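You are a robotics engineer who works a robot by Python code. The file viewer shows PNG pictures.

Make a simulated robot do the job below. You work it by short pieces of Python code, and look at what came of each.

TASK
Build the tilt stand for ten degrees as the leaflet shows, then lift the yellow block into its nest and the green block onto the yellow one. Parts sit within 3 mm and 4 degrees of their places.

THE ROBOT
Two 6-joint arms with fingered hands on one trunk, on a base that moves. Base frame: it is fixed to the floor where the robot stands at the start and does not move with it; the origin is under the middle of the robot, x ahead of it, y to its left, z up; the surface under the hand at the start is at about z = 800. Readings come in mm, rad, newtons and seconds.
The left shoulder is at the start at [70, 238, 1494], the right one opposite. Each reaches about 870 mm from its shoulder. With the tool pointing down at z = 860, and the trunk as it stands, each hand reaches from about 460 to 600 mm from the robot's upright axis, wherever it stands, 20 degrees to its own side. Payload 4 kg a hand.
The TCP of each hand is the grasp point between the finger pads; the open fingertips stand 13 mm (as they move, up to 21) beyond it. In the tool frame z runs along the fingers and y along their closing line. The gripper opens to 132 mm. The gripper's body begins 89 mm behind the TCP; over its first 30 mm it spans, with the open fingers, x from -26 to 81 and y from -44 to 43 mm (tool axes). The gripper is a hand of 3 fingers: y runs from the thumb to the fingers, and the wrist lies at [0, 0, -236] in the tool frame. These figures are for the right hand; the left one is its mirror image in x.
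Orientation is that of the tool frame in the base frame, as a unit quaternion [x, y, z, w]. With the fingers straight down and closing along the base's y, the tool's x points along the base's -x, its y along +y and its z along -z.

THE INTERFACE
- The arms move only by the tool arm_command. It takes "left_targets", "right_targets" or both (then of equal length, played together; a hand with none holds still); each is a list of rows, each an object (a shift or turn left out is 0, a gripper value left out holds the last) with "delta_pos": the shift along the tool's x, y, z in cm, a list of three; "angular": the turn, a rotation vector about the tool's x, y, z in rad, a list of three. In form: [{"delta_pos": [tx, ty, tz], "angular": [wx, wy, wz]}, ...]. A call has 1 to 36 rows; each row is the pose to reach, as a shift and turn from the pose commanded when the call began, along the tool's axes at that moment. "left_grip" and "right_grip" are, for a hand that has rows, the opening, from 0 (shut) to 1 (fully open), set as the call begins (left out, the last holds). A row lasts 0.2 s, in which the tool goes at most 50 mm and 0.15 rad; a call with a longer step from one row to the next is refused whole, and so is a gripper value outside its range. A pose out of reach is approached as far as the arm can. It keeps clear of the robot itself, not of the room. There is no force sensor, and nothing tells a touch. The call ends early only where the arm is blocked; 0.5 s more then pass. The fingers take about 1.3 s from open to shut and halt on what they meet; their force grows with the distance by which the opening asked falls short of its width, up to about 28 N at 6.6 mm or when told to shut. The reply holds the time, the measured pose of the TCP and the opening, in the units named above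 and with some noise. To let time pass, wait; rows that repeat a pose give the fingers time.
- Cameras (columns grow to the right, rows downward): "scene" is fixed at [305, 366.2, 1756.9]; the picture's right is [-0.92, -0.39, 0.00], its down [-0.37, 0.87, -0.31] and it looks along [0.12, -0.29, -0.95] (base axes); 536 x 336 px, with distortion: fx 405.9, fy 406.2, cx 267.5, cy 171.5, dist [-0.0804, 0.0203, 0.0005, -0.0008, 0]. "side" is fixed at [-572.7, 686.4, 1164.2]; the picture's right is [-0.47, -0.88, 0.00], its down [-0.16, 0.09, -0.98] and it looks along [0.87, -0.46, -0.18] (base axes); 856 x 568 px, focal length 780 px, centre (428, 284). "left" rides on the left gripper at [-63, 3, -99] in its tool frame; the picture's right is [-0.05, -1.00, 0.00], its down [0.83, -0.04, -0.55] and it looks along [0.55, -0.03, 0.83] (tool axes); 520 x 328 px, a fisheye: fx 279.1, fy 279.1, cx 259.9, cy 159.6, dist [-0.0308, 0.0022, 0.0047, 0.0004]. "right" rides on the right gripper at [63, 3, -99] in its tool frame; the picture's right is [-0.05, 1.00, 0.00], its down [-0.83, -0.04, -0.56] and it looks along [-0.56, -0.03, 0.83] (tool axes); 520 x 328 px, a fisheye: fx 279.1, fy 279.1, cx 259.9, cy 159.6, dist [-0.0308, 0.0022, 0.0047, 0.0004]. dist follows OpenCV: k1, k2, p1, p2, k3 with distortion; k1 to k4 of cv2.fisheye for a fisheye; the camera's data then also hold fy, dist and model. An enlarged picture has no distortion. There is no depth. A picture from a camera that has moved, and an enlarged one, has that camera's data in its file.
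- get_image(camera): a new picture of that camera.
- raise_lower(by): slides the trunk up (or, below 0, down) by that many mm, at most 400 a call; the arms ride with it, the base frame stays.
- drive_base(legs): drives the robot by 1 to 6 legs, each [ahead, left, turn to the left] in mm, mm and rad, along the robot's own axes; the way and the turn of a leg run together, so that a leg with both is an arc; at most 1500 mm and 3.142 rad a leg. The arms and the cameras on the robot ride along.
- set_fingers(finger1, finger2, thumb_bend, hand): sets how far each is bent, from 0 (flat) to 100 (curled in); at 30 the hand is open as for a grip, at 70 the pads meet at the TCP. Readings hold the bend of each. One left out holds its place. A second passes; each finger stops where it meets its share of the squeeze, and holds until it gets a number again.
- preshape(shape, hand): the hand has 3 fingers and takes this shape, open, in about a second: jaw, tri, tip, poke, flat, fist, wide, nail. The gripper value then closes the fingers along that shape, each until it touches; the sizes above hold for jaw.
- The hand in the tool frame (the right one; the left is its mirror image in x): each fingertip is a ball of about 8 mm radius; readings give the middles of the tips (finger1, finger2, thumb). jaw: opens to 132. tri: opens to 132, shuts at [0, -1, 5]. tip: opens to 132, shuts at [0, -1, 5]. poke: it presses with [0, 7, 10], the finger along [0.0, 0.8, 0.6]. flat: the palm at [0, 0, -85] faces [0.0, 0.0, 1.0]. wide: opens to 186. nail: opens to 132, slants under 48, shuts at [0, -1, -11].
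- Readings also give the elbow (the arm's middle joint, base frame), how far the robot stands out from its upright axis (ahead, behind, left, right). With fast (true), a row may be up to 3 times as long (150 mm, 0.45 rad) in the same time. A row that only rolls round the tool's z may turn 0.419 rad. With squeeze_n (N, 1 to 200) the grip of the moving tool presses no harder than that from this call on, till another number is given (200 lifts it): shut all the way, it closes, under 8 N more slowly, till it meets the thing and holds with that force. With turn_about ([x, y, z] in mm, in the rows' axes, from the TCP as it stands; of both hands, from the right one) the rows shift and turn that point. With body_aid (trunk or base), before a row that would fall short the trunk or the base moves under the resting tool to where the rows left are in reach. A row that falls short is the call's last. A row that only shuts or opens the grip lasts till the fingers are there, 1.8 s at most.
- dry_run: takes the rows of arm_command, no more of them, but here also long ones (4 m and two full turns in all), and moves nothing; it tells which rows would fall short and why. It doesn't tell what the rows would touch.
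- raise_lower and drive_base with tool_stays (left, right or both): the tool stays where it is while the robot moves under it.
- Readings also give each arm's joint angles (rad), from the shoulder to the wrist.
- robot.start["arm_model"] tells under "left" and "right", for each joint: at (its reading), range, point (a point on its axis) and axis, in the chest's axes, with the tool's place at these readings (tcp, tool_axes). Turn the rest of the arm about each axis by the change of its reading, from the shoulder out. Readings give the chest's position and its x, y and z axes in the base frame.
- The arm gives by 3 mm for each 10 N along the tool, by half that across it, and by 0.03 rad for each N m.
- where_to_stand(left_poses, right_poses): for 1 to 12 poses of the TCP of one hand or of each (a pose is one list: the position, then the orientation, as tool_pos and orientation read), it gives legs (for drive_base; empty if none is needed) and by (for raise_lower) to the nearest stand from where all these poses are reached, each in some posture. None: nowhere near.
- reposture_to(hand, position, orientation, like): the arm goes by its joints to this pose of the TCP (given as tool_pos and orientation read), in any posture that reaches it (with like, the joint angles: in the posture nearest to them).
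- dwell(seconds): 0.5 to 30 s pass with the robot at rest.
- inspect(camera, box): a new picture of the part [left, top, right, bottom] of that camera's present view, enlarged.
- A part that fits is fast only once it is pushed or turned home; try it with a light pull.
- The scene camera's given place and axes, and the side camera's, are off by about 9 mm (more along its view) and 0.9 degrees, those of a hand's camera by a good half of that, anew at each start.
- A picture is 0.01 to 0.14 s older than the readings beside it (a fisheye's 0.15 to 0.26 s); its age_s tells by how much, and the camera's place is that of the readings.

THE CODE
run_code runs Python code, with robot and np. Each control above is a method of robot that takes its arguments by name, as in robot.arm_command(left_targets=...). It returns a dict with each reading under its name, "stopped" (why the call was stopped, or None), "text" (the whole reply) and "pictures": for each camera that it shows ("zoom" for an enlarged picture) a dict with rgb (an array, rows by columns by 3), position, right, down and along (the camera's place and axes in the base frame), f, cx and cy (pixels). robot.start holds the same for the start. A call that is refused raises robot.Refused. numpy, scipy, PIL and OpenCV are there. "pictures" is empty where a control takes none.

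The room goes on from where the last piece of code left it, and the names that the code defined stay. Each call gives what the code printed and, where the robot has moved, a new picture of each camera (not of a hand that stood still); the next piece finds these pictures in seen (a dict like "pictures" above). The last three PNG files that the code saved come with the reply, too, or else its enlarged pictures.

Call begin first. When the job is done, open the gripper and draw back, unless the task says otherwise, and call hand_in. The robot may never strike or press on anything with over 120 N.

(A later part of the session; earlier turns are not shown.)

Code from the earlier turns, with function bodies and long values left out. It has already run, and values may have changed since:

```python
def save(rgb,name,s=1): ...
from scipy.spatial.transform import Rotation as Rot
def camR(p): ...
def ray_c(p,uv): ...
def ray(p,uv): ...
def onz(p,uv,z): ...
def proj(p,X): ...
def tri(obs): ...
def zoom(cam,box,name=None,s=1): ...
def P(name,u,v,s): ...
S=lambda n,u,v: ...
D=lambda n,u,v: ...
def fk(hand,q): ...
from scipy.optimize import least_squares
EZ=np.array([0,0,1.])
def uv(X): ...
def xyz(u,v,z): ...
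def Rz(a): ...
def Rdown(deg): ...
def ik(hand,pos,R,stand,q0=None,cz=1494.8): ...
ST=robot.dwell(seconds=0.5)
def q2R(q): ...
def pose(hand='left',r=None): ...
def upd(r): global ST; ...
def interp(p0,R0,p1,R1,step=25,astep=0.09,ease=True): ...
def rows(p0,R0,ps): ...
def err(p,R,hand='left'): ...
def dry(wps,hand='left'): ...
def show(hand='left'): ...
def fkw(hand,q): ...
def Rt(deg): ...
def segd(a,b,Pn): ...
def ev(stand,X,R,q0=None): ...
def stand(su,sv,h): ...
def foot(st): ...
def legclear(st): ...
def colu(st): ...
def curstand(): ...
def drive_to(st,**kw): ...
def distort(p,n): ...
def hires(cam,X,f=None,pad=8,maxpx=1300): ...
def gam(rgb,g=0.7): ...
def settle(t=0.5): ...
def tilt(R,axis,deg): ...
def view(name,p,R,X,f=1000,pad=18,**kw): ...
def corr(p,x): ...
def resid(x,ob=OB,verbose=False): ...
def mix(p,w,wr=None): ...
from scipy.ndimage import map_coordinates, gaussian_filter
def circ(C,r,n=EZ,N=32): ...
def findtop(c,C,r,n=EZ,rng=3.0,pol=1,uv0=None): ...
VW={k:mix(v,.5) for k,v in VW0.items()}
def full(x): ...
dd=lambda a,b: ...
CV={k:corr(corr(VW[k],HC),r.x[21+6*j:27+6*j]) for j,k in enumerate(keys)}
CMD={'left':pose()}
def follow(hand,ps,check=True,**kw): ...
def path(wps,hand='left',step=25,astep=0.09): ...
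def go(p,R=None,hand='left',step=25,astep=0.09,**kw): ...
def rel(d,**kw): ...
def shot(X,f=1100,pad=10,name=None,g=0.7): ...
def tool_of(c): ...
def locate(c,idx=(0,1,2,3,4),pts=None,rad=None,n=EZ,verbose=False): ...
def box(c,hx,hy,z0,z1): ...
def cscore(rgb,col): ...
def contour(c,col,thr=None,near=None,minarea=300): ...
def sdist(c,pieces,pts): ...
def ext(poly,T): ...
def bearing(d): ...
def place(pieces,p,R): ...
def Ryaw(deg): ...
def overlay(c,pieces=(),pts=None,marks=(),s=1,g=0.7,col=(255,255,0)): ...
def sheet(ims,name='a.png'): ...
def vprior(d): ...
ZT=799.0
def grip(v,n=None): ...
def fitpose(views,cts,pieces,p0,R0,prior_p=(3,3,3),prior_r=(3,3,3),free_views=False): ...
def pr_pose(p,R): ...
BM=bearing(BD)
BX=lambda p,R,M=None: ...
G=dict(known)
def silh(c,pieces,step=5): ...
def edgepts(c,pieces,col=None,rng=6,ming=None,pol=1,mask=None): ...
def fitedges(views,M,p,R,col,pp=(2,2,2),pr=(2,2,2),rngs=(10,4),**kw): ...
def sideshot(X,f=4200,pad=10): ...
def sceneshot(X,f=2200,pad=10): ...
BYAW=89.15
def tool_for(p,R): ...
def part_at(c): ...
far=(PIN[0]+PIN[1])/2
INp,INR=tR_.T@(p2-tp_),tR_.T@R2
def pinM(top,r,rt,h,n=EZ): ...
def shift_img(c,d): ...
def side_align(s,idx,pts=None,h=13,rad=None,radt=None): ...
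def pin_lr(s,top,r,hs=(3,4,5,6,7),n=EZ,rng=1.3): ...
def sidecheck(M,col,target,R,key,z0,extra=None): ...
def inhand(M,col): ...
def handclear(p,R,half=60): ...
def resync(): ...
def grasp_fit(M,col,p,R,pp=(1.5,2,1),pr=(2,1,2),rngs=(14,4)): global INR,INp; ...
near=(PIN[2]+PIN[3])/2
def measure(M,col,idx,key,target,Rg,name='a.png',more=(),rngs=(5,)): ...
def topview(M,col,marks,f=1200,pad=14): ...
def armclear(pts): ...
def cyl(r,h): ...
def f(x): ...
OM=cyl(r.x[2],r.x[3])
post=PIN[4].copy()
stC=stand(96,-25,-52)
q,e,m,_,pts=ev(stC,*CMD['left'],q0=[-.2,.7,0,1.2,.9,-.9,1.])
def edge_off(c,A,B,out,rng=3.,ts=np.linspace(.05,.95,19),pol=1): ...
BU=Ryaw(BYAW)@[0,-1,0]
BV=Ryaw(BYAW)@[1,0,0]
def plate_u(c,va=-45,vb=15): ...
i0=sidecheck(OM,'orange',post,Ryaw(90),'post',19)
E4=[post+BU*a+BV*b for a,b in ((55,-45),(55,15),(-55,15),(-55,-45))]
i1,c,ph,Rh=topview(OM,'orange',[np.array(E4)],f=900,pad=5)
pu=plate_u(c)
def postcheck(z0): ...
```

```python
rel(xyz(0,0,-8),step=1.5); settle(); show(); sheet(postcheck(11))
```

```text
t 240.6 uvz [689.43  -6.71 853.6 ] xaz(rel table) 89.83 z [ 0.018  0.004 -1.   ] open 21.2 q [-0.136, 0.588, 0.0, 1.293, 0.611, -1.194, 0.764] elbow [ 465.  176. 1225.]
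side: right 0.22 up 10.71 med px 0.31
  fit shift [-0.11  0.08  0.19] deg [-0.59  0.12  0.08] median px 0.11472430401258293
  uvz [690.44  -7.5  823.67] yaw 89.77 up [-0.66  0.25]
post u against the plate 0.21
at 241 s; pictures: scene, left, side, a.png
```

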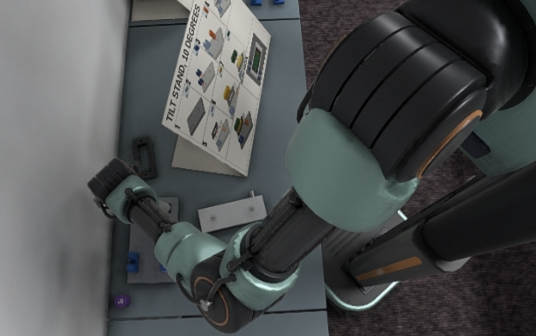

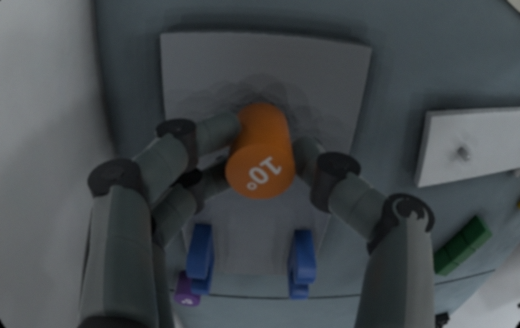

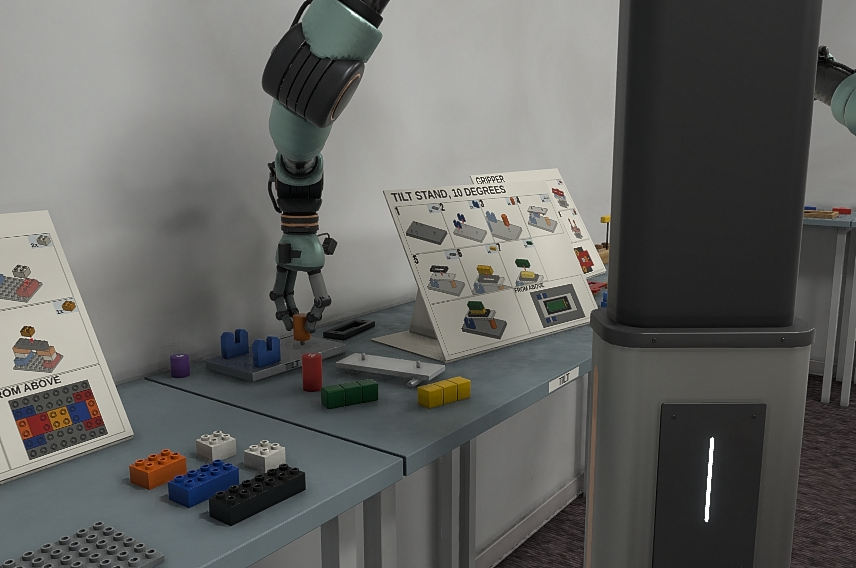

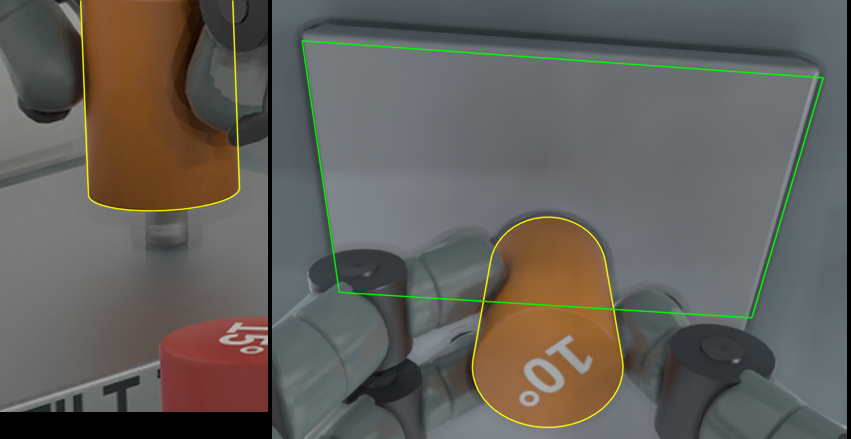

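```python
rel(xyz(0,0,-8),step=2); rel(xyz(0,0,-4.5),step=1.5); settle(); show(); i0=sidecheck(OM,'orange',post,Ryaw(90),'post',1)
rel(xyz(0,0,1.5),step=1.5); grip(46/132); settle(); rel([0,0,45],step=10); rel(xyz(-20,10,30)); settle(); show()
i1=sidecheck(OM,'orange',post,Ryaw(90),'post',1)
s=sideshot(np.r_[BX(post,np.eye(3),OM),BX(far,Ryaw(BYAW)),BX(near,Ryaw(BYAW))],f=4000)
sheet([i0,i1,overlay(s,marks=[circ(post,13.9)])])
PC=np.array([G[k] for k in ('pc1','pc2','pc3','pc4')]); pc=PC.mean(0); d=uv(G['pp2']-G['pp1']); pyaw=np.degrees(np.arctan2(d[1],d[0]))%360; print(uv(pc),pyaw)
for half in (60,75): print(handclear(xyz(505,-8,817),Rt(pyaw),half),handclear(xyz(505,-8,910),Rt(pyaw),half),handclear(xyz(505,-8,910),Rt(140),half))
for X in (xyz(505,-8,817),xyz(505,-8,910),xyz(545,0,920)): print(ev(curstand(),X,Rt(pyaw),q0=[-.5,.6,0,1.7,.6,-1.1,2.6])[:3])
```

```text
t 244.5 uvz [688.96  -8.37 843.4 ] xaz(rel table) 89.83 z [ 0.02   0.003 -1.   ] open 21.0 q [-0.115, 0.567, 0.0, 1.243, 0.595, -1.169, 0.74] elbow [ 464.  168. 1222.]
side: right 0.24 up 1.55 med px 0.27
opening 45.3 [[-11.8, 31.1, 4.4], [12.1, 30.0, 5.2], [0.1, -31.4, 4.1]]
t 250.0 uvz [670.66   1.11 918.4 ] xaz(rel table) 89.89 z [ 0.021  0.004 -1.   ] open 45.7 q [-0.311, 0.757, 0.0, 1.614, 0.728, -1.283, 0.958] elbow [ 477.  231. 1264.]
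side: right 0.34 up 1.4 med px 0.21
[502.37  -8.03 814.81] 190.94278666417873
{'fingers': 35, 'body': 52, 'cam': 84} {'fingers': 44, 'body': 70, 'cam': 102} {'fingers': 46, 'body': 69, 'cam': 44}
{'fingers': 21, 'body': 52, 'cam': 84} {'fingers': 30, 'body': 70, 'cam': 102} {'fingers': 42, 'body': 69, 'cam': 44}
(array([-0.48,  0.3 ,  0.  ,  1.64,  0.3 , -1.16,  2.7 ]), np.float64(3.250328441478332e-13), np.float64(0.29733064671860276))
(array([-0.6 ,  0.47,  0.  ,  2.  ,  0.4 , -1.36,  2.88]), np.float64(4.629363260164606e-13), np.float64(0.12583047296195504))
(array([-0.57,  0.63,  0.  ,  1.96,  0.54, -1.33,  2.91]), np.float64(2.0405306941478354e-13), np.float64(0.08804388413302089))
at 250 s; pictures: scene, left, side, a.png
```

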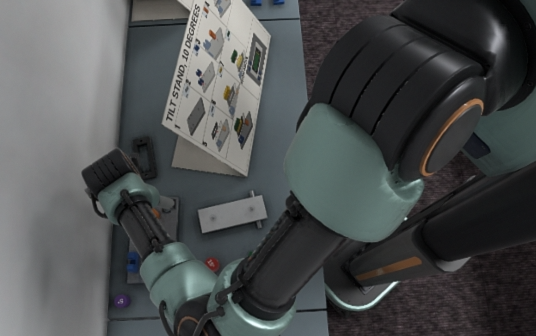

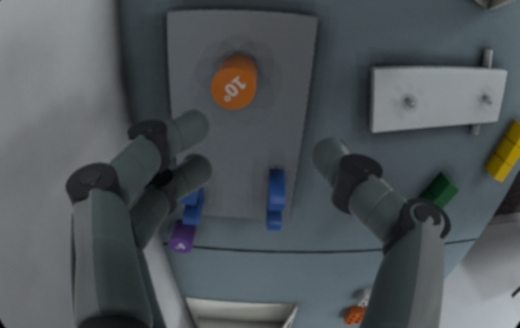

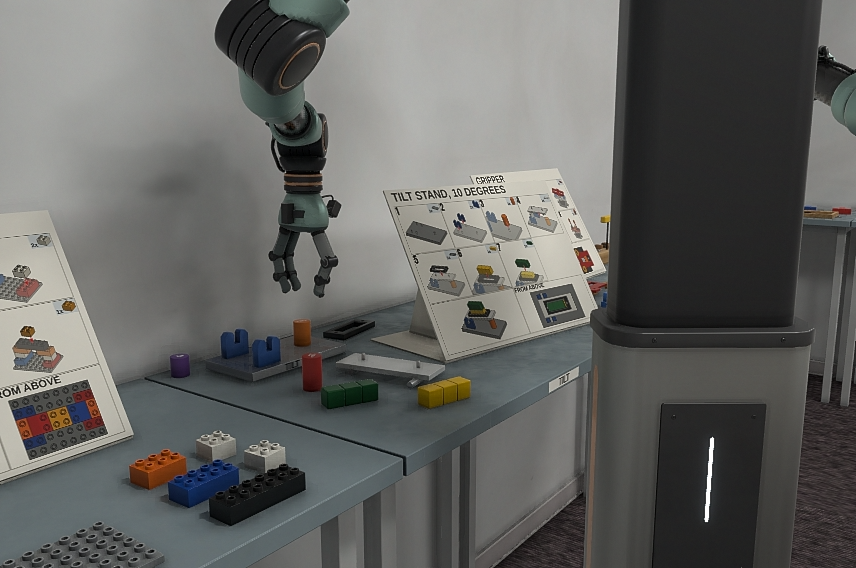

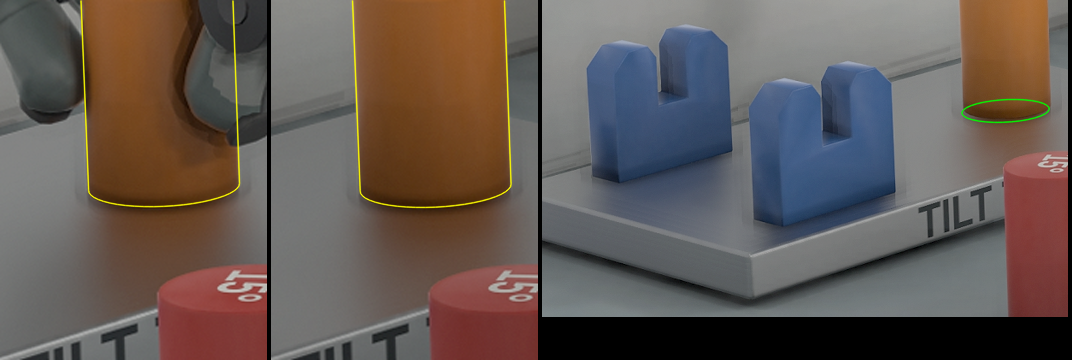

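```python
PB=box(uv(pc),85,62,799,828)
go(xyz(560,40,930),Rt(150),left_grip=1.0); go(xyz(520,25,925),Rt(150)); settle(); show(); shot(PB,name='p1',f=900,pad=3,g=.9)
go(xyz(530,15,915),Rt(190)); settle(); show(); shot(PB,name='p2',f=900,pad=3,g=.9)
go(xyz(465,5,900),Rt(190)); settle(); show(); shot(PB,name='p3',f=900,pad=3,g=.9)
```

```text
t 255.5 uvz [517.88  25.01 925.9 ] xaz(rel table) 149.99 z [ 0.004  0.003 -1.   ] open 131.1 q [-0.696, 0.674, 0.0, 2.037, 0.52, -1.265, 2.271] elbow [ 405.  296. 1283.]
t 258.6 uvz [530.19  14.44 915.7 ] xaz(rel table) -170.11 z [-0.002  0.    -1.   ] open 131.1 q [-0.63, 0.632, 0.0, 1.976, 0.52, -1.283, 2.913] elbow [ 400.  279. 1265.]
t 260.5 uvz [466.8    6.97 899.6 ] xaz(rel table) -170.11 z [-0.002  0.    -1.   ] open 131.1 q [-0.684, 0.375, 0.0, 2.023, 0.297, -1.318, 2.834] elbow [ 319.  266. 1246.]
at 261 s; pictures: scene, left, side, p1.png, p2.png, p3.png
```

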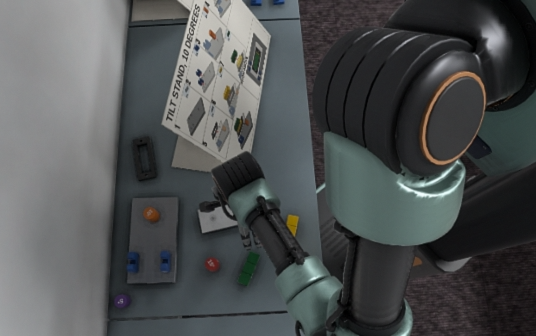

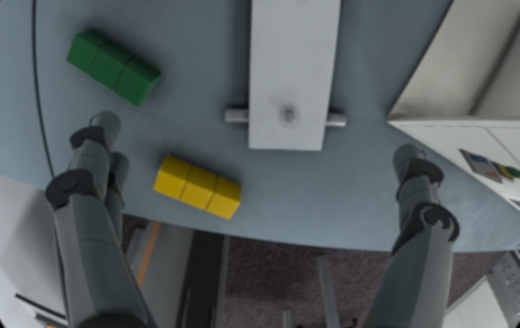

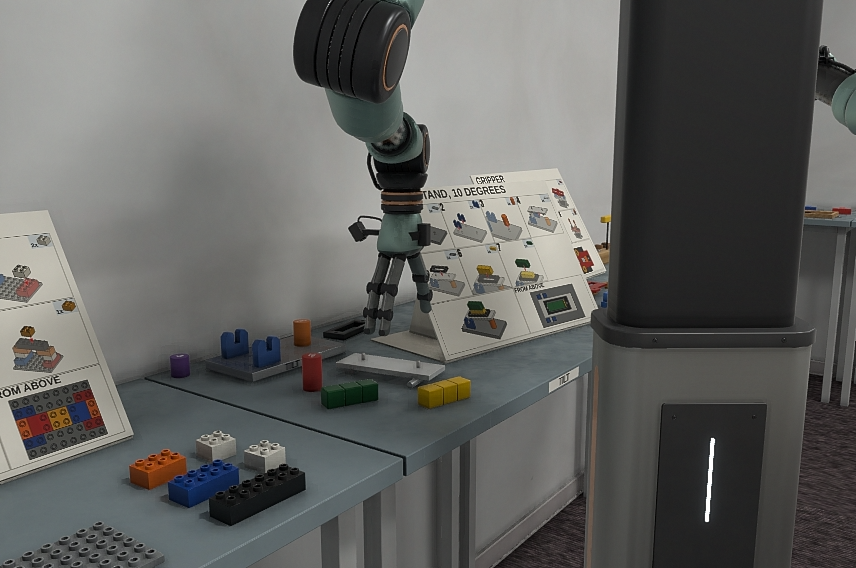

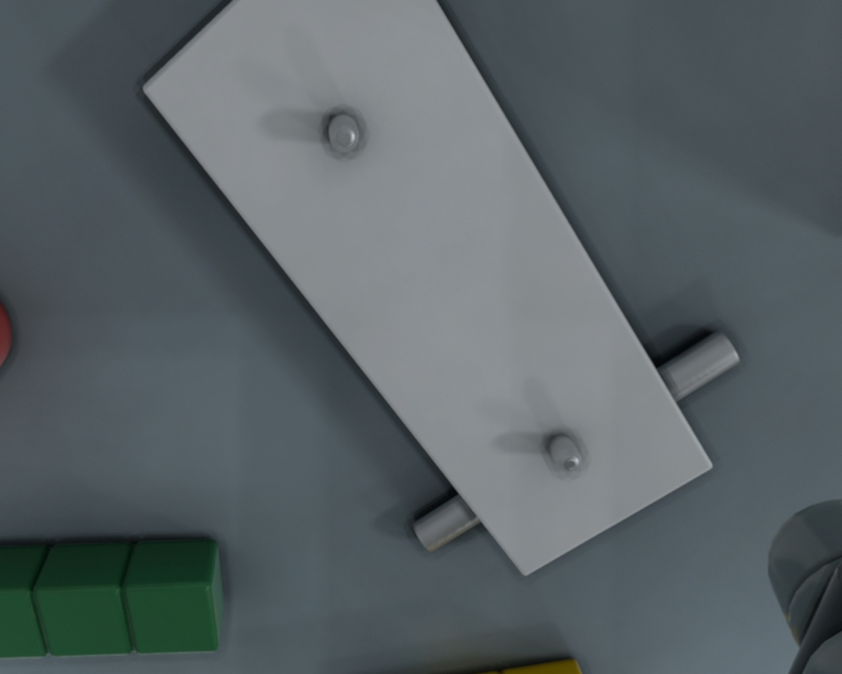

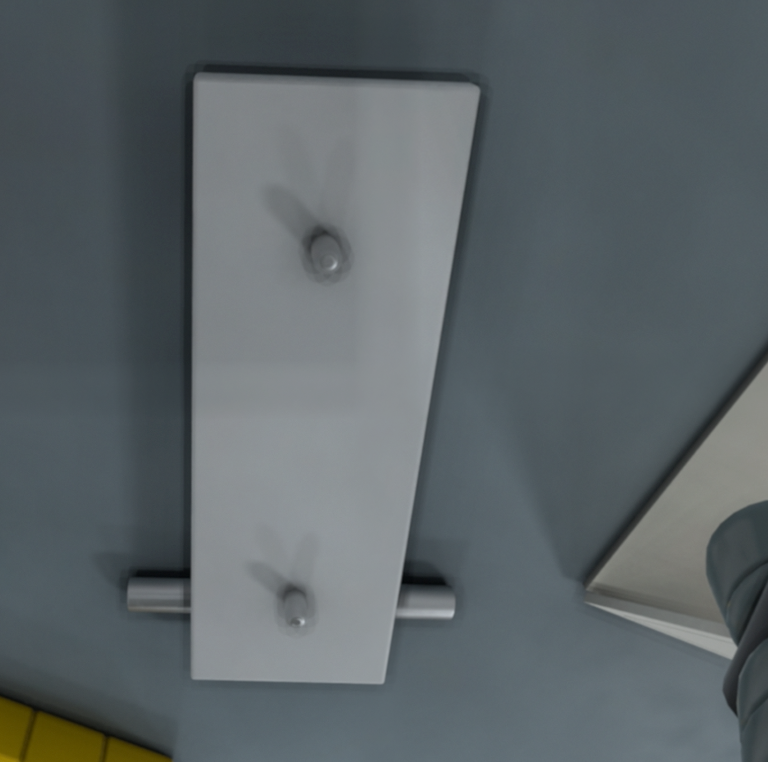

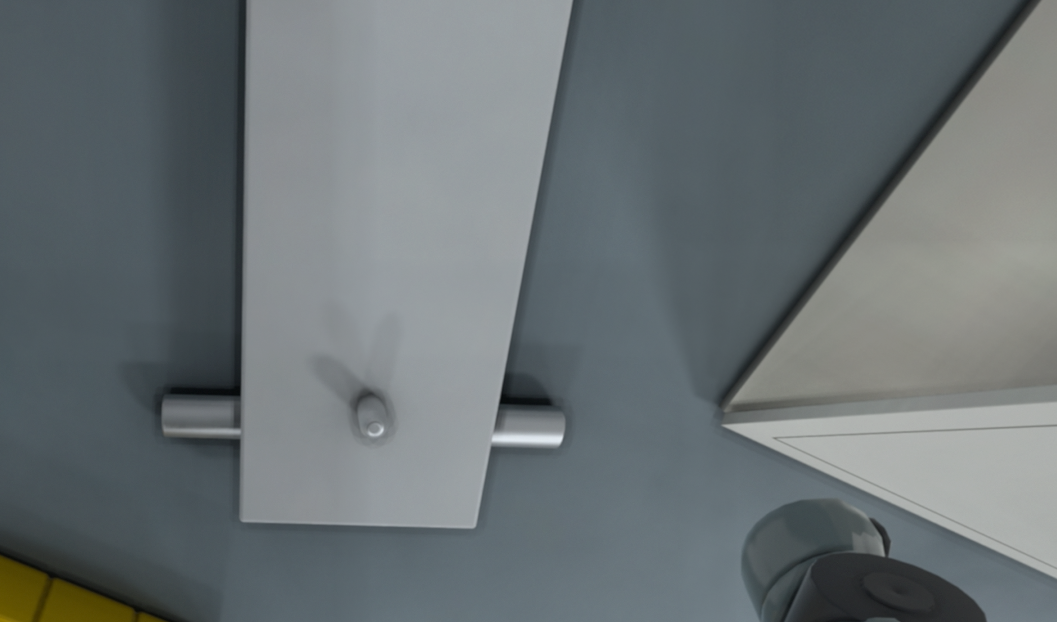

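```python
def rod(x,r,a): return np.r_[circ([x,-a,0],r,[0,1,0],24),circ([x,a,0],r,[0,1,0],24)]
def platform(d):
    xa,xb,w,t,r,a=d
    return [np.array([[x,y,z] for x in (-xa,xb) for y in (-w,w) for z in (r,r+t)]),rod(0,r,a)]
vs=[VW[k] for k in ('p1','p2','p3')]
ax=np.mean([onz(vs[2],(161,416),803.6),onz(vs[2],(566,430),803.6)],0); print(uv(ax))
x=np.r_[uv(ax),pyaw,138,18.4,27.8,7.4,4.6,46,np.zeros(18)]
for rng in (12,5,4):
    pcs=place(platform(x[4:10]),xyz(*x[:3]),Ryaw(x[3])); cts=[edgepts(corr(c,x[10+6*j:16+6*j]),pcs,None,rng,ming=8) for j,c in enumerate(vs)]
    def f(x):
        pcs=place(platform(x[4:10]),xyz(*x[:3]),Ryaw(x[3])); o=[[(x[2]-x[8]-ZT)/.3,(x[7]-7.4)/.1]]
        for j,(c,p) in enumerate(zip(vs,cts)): d=x[10+6*j:16+6*j]; o+=[sdist(corr(c,d),pcs,p)/2,vprior(d)]
        return np.concatenate(o)
    r=least_squares(f,x,loss='cauchy',f_scale=1.5,x_scale='jac'); x=r.x
print(x[:4],x[4:10],np.median(np.abs(r.fun))*2,x[10:].reshape(3,6)[:,:3])
PD=x[4:10].copy(); PM=platform(PD); plp=xyz(*x[:3]); plR=Ryaw(x[3]); pyaw=x[3]
cv_=[corr(c,x[10+6*j:16+6*j]) for j,c in enumerate(vs)]
pA,e=tri([(cv_[0],(571,464)),(cv_[1],(297,623)),(cv_[2],(375,430))]); print(plR.T@(pA-plp),e)
pB=np.mean([onz(cv_[0],(344,136),pA[2]),onz(cv_[1],(329,263),pA[2])],0); print(plR.T@(pB-plp),[plR.T@(G[k]-plp) for k in ('pp1','pp2')])
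s=sideshot(BX(plp,plR,PM),f=4600,pad=15)
sheet([overlay(cv_[1],place(PM,plp,plR),cts[1],g=.9)[40:720,100:520],overlay(s,place(PM+[rod(-110.4,4.6,23)],plp,plR),g=.9,s=1.5)])
```

```text
[446.14 -18.96 803.6 ]
[446.78 -17.9  803.82 190.92] [134.4   21.51  28.28   7.37   4.84  46.74] 0.11304756214195777 [[ 0.25 -0.29  1.06]
 [-0.24  0.06 -0.11]
 [ 0.02  0.09 -0.53]]
[-8.85  0.13 23.48] [0.1588546496044836, 0.02471958053924951, 0.1537048348073293]
[-102.53    0.15   23.48] [array([-102.91,    0.08,   22.69]), array([-8.72,  0.12, 22.57])]
at 261 s; pictures: a.png
```

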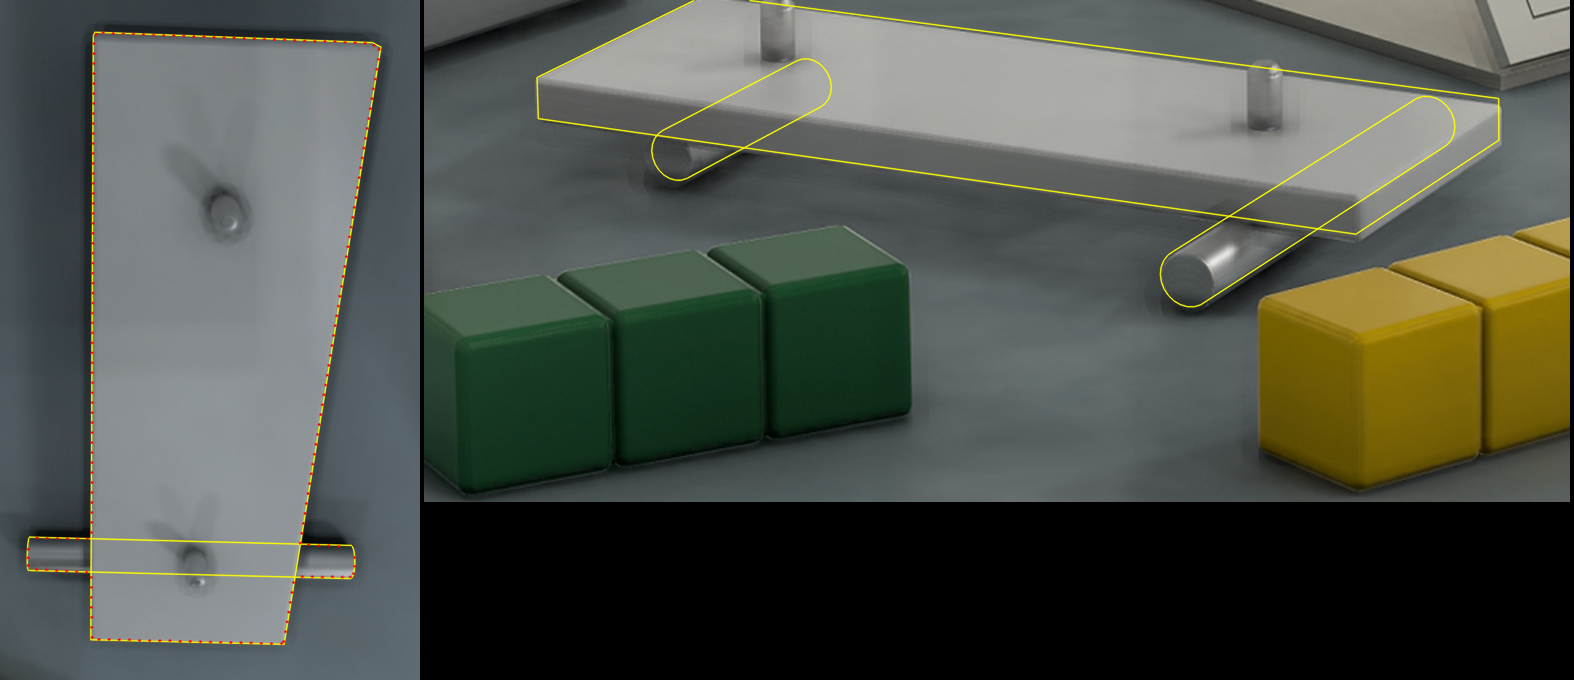

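```python
gp=plp+plR@[-53,0,0]; gp[2]=816.8
go(gp+EZ*60,Rt(pyaw),left_grip=76/132); go(gp+EZ*20,step=10); settle(); show(); print(ST['left_fingertips'])
c=shot(BX(plp,plR,PM),f=800,pad=3); p1,R1,cts=fitedges([c],PM,plp,plR,None,(2,2,1),(.2,.2,1),rngs=(12,4),ming=8); tp_,tR_=tool_of(c); print('axle in tool',tR_.T@(p1-tp_))
s=sideshot(BX(plp,plR,PM),f=3600,pad=35)
sheet([overlay(c,place(PM,p1,R1),cts[0],g=.9),s['rgb']])
```

```text
t 264.0 uvz [499.1  -8.  836.4] xaz(rel table) -169.38 z [ 0.  0. -1.] open 75.8 q [-0.511, 0.316, 0.0, 1.719, 0.293, -1.203, 2.731] elbow [ 334.  220. 1213.]
[[-11.6, 46.7, 4.8], [12.2, 45.5, 5.4], [-0.1, -46.8, 4.2]]
  fit shift [-0.09 -0.27 -1.04] deg [ 0.11 -0.05  0.  ] median px 0.0814304336489613
  fit shift [-0.09 -0.27 -1.09] deg [ 0.1  -0.02  0.  ] median px 0.04038668717851124
axle in tool [53.46 -0.67 33.54]
at 264 s; pictures: scene, left, side, a.png
```

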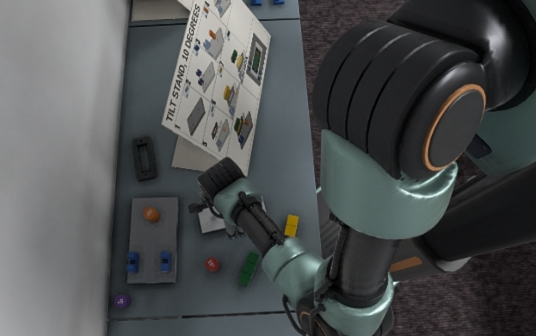

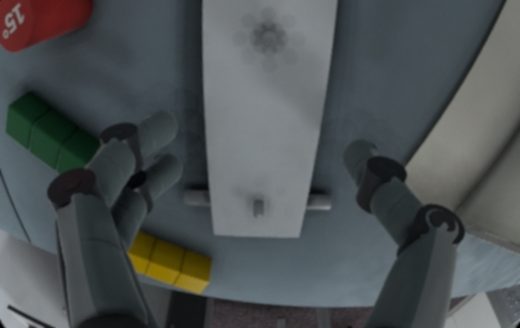

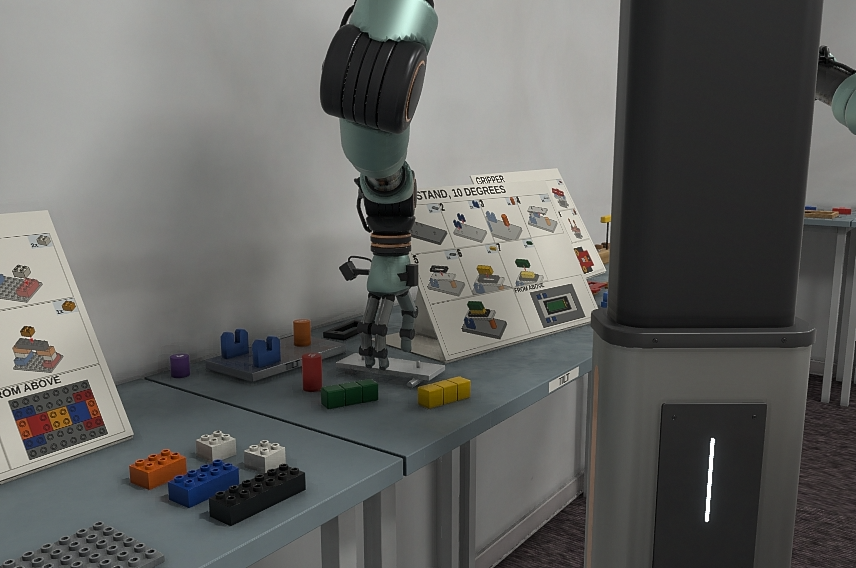

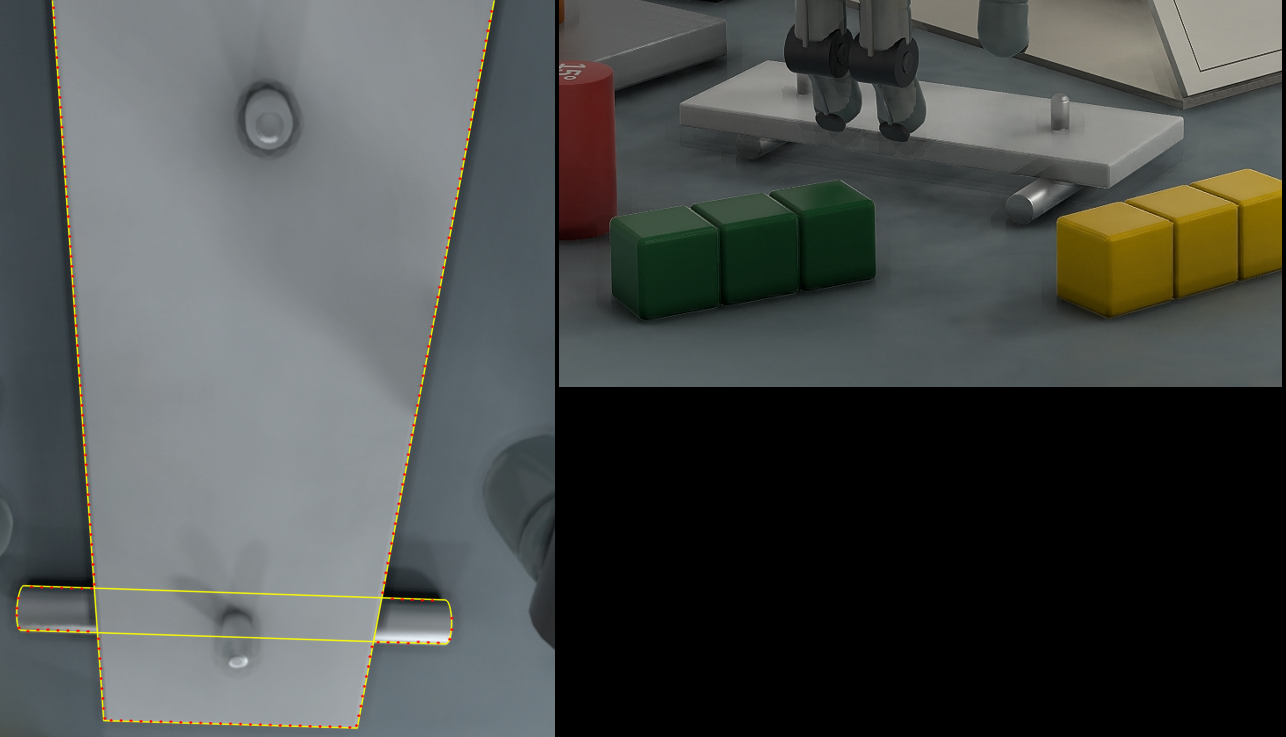

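```python
rel([0,0,-20.3],step=6); settle(); show(); grip(0,20); settle()
def grasp_fit(M,col,p,R,pp=(1.5,2,1),pr=(2,1,2),rngs=(14,4),f=1000,pad=10,**kw):
    global INp,INR
    c=shot(BX(p,R,M),f=f,pad=pad); p1,R1,cts=fitedges([c],M,p,R,col,pp,pr,rngs=rngs,**kw); tp_,tR_=tool_of(c); INp,INR=tR_.T@(p1-tp_),tR_.T@R1
    print('in tool',INp,np.degrees(Rot.from_matrix(INR@np.diag([1,-1,-1])).as_rotvec())); return overlay(c,place(M,p1,R1),cts[0],g=.9)
i0=grasp_fit(PM,None,p1,R1,f=600,pad=3,ming=8)
rel([0,0,12],step=4); settle(); show(); print(ST['left_fingertips'])
i1=grasp_fit(PM,None,*part_at(shot(pose()[0],pad=5,f=300)),pp=(1,1,1),pr=(1,2,1),f=600,pad=3,ming=8)
s=sideshot(BX(plp,plR,PM),f=3600,pad=35)
sheet([i1,s['rgb']])
```

```text
t 266.3 uvz [499.28  -7.42 817.8 ] xaz(rel table) -169.38 z [ 0.  0. -1.] open 75.8 q [-0.482, 0.291, 0.0, 1.637, 0.281, -1.154, 2.704] elbow [ 330.  212. 1208.]
opening 51.8 [[-12.0, 34.4, 4.4], [11.3, 33.1, 5.2], [0.5, -34.6, 4.3]]
  fit shift [ 0.42 -0.11  0.63] deg [ 0.05 -0.04 -0.  ] median px 0.12989461885371156
  fit shift [ 0.37 -0.11  0.63] deg [ 0.04 -0.04  0.  ] median px 0.13808725926764964
in tool [53.84 -0.46 14.  ] [ 0.27  0.07 -0.32]
t 270.3 uvz [499.77  -8.   827.8 ] xaz(rel table) -169.38 z [-0.002  0.002 -1.   ] open 51.7 q [-0.499, 0.305, 0.0, 1.686, 0.288, -1.183, 2.719] elbow [ 332.  218. 1212.]
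[[-12.0, 34.4, 4.4], [11.3, 33.1, 5.2], [0.5, -34.6, 4.3]]
  fit shift [ 0.22  0.01 -0.16] deg [ 0.04 -0.01  0.  ] median px 0.18272288194781083
  fit shift [ 0.16  0.01 -0.17] deg [0.09 0.01 0.  ] median px 0.1566145337800684
in tool [54.   -0.47 14.17] [ 0.36  0.07 -0.32]
at 270 s; pictures: scene, left, side, a.png
```

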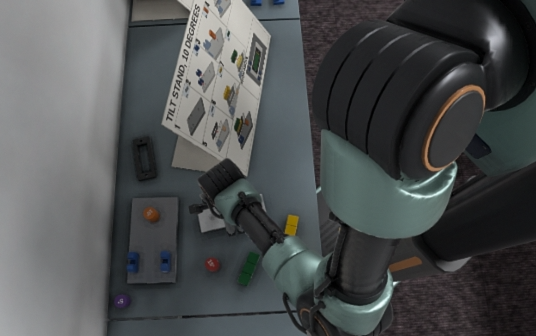

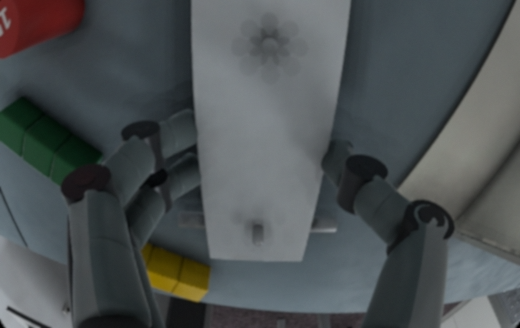

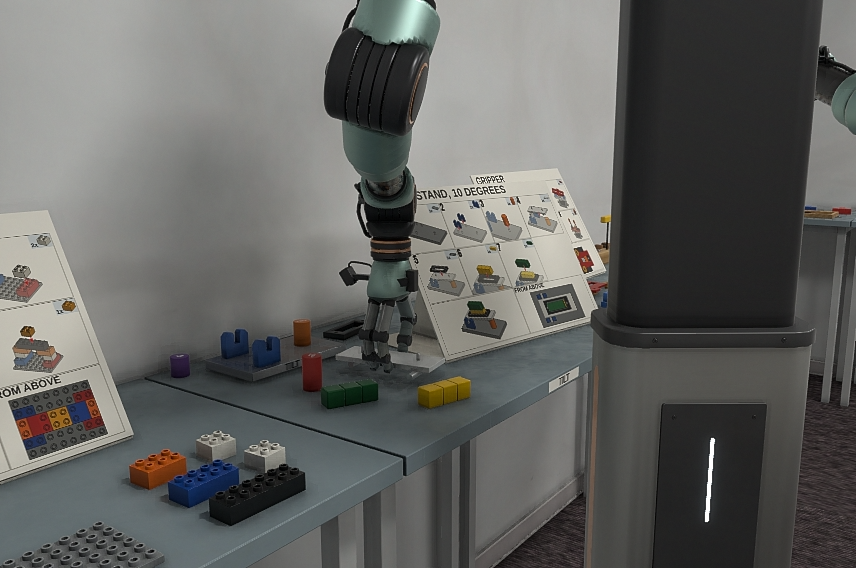

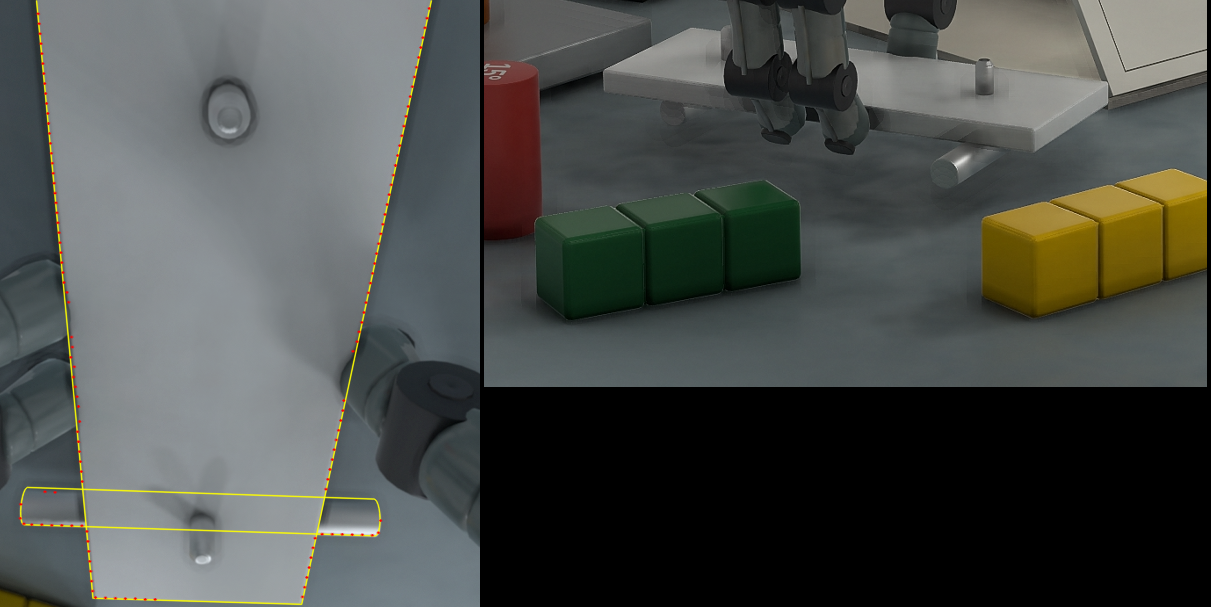

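```python
Ry=lambda d:Rot.from_euler('y',d,degrees=True).as_matrix()
AX=(far+near)/2+EZ*25.6; PRt=Ryaw(BYAW)@Ry(10.3)
rel([0,0,75],step=12); go(xyz(550,40,910),step=15); go(xyz(590,45,915),Rt(90),step=15,astep=.07)
go(*tool_for(AX+EZ*45,PRt),step=12,astep=.05); go(*tool_for(AX+EZ*27,PRt),step=6); settle(); show()
def locate_b(c):
    "place the hand camera against the two seated bearings"
    pcs=place(BM,far,Ryaw(BYAW))+place(BM,near,Ryaw(BYAW)); d=np.zeros(6)
    for rng in (14,4):
        E=edgepts(corr(c,d),pcs,'blue',rng,ming=8)
        r=least_squares(lambda d:np.r_[sdist(corr(c,d),pcs,E)/3,d[:3]/1.,d[3:]/np.radians(.1)],d,loss='cauchy',f_scale=1,x_scale=[1,1,1,.01,.01,.01]); d=r.x
    print('  locate_b shift',uv(camR(c)@d[:3]),'n',len(E),'med',np.median(np.abs(r.fun))*3); return corr(c,d),E
def platcheck():
    p,R=part_at(shot(pose()[0],pad=5,f=300))
    c=shot(np.r_[BX(p,R,PM),BX(far,Ryaw(BYAW)),BX(near,Ryaw(BYAW))],f=800,pad=3); p,R=part_at(c)
    ph,Rh,cts=fitedges([c],PM,p,R,None,(1,1,1),(1,1,1),rngs=(8,4),ming=8); print('axle off (readings)',uv(ph-AX)); pr_pose(ph,Rh)
    s=sideshot(np.r_[BX(p,R,PM),BX(far,Ryaw(BYAW)),BX(near,Ryaw(BYAW))],f=4600,pad=4); s=shift_img(s,[-2,-4.3])
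    bb=place(BM,far,Ryaw(BYAW))+place(BM,near,Ryaw(BYAW))
    i0=overlay(c,place(PM,ph,Rh)+bb,None,g=.9); i1=overlay(s,place(PM[1:],ph,Rh),g=.9,s=1.4)
    return c,s,ph,Rh,[i0,i1]
c,s,ph,Rh,ims=platcheck(); sheet(ims)
```

```text
t 286.1 uvz [690.01  48.76 892.5 ] xaz(rel table) 89.14 z [ 0.005 -0.175 -0.985] open 51.3 q [-0.459, 0.895, 0.0, 1.445, 1.1, -0.908, 0.709] elbow [ 486.  265. 1302.]
  fit shift [0.01 0.17 0.69] deg [ 0.11 -0.62  0.05] median px 0.1452765004220069
  fit shift [-0.04  0.16  0.71] deg [ 0.14 -0.63  0.03] median px 0.1310774799990959
axle off (readings) [-0.9   0.99 29.26]
  uvz [690.37 100.11 869.56] yaw 89.46 up [0.24 9.33]
at 286 s; pictures: scene, left, side, a.png
```

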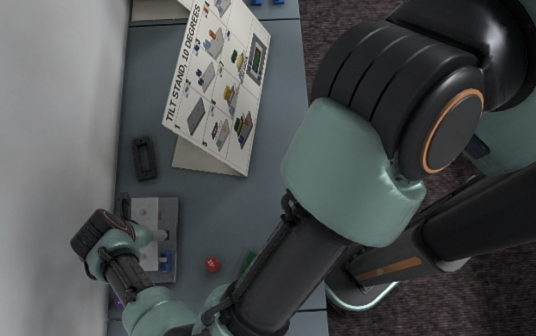

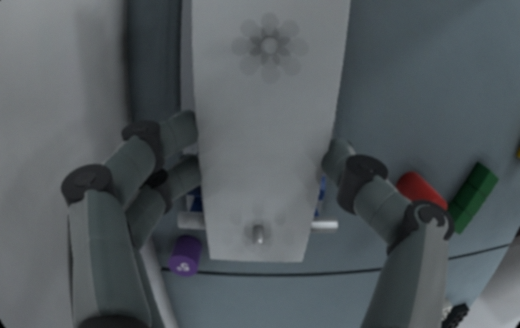

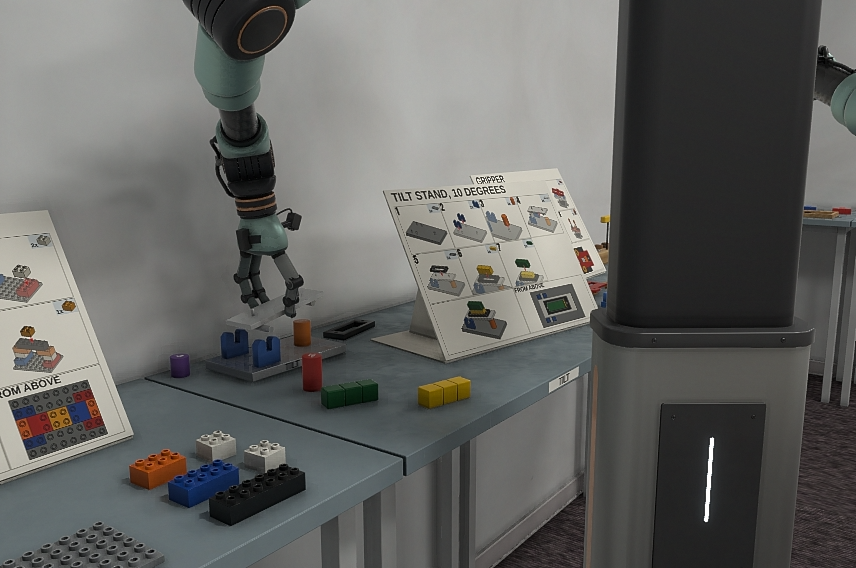

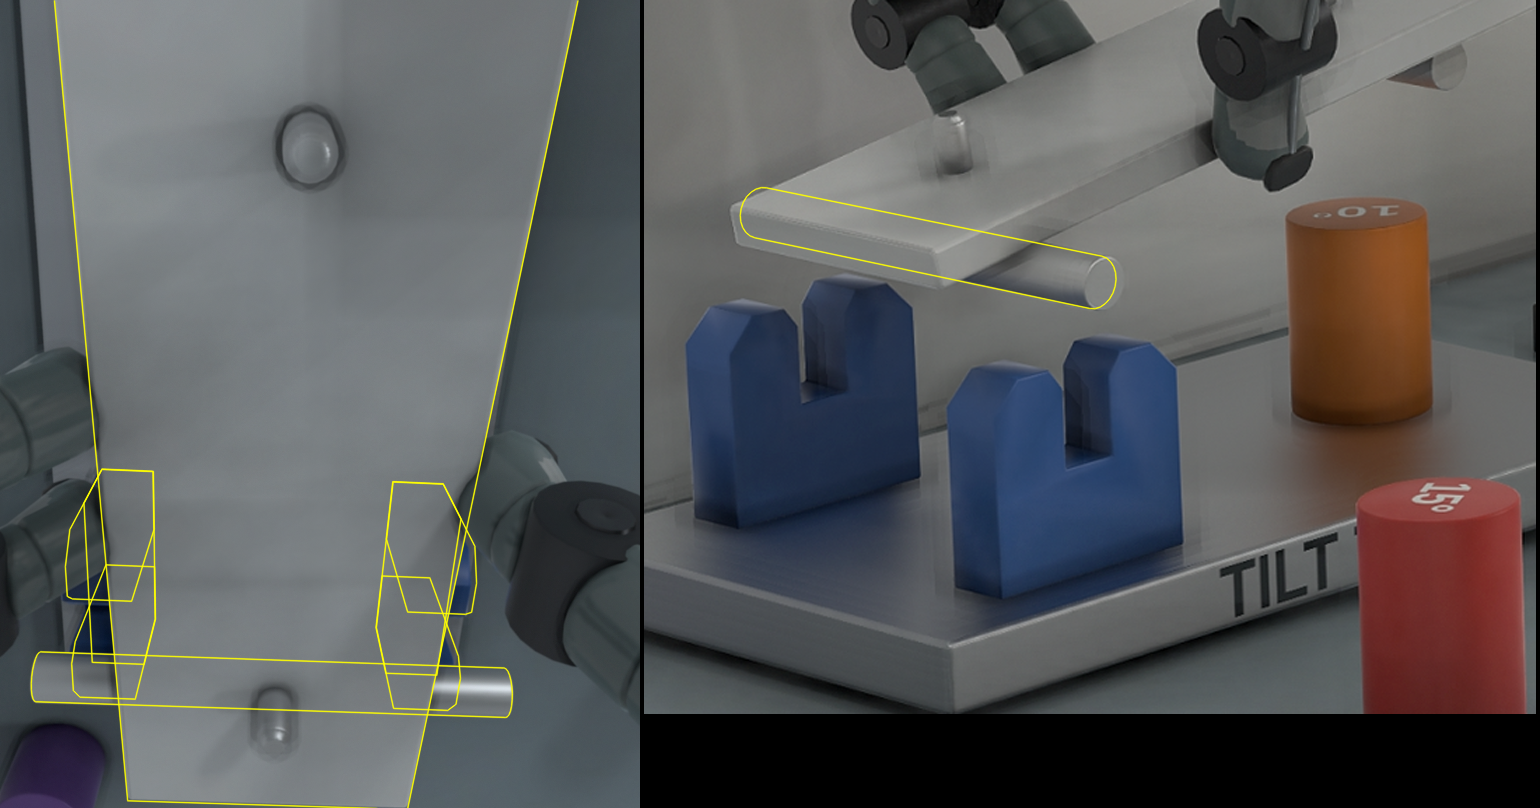

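```python
rel(xyz(1.5,0.2,-10.5),step=3); settle(); show()
c,s,ph,Rh,ims=platcheck(); c2,E=locate_b(c)
sheet([overlay(c,place(BM,far,Ryaw(BYAW))+place(BM,near,Ryaw(BYAW)),E,s=2,g=.8)[850:],ims[1][:560,:700]])
```

```text
t 288.4 uvz [693.    49.19 880.8 ] xaz(rel table) 89.14 z [ 0.005 -0.175 -0.985] open 51.3 q [-0.417, 0.853, 0.0, 1.391, 1.082, -0.918, 0.663] elbow [ 482.  255. 1291.]
  fit shift [0.03 0.19 0.6 ] deg [ 0.2  -0.58  0.05] median px 0.16541342776275414
  fit shift [-0.    0.18  0.62] deg [ 0.22 -0.58  0.04] median px 0.16614396914392415
axle off (readings) [ 1.46  0.97 17.34]
  uvz [692.73 100.1  857.64] yaw 89.44 up [0.34 9.42]
  locate_b shift [-0.62 -0.59  0.23] n 69 med 0.24516504043737086
at 288 s; pictures: scene, left, side, a.png
```

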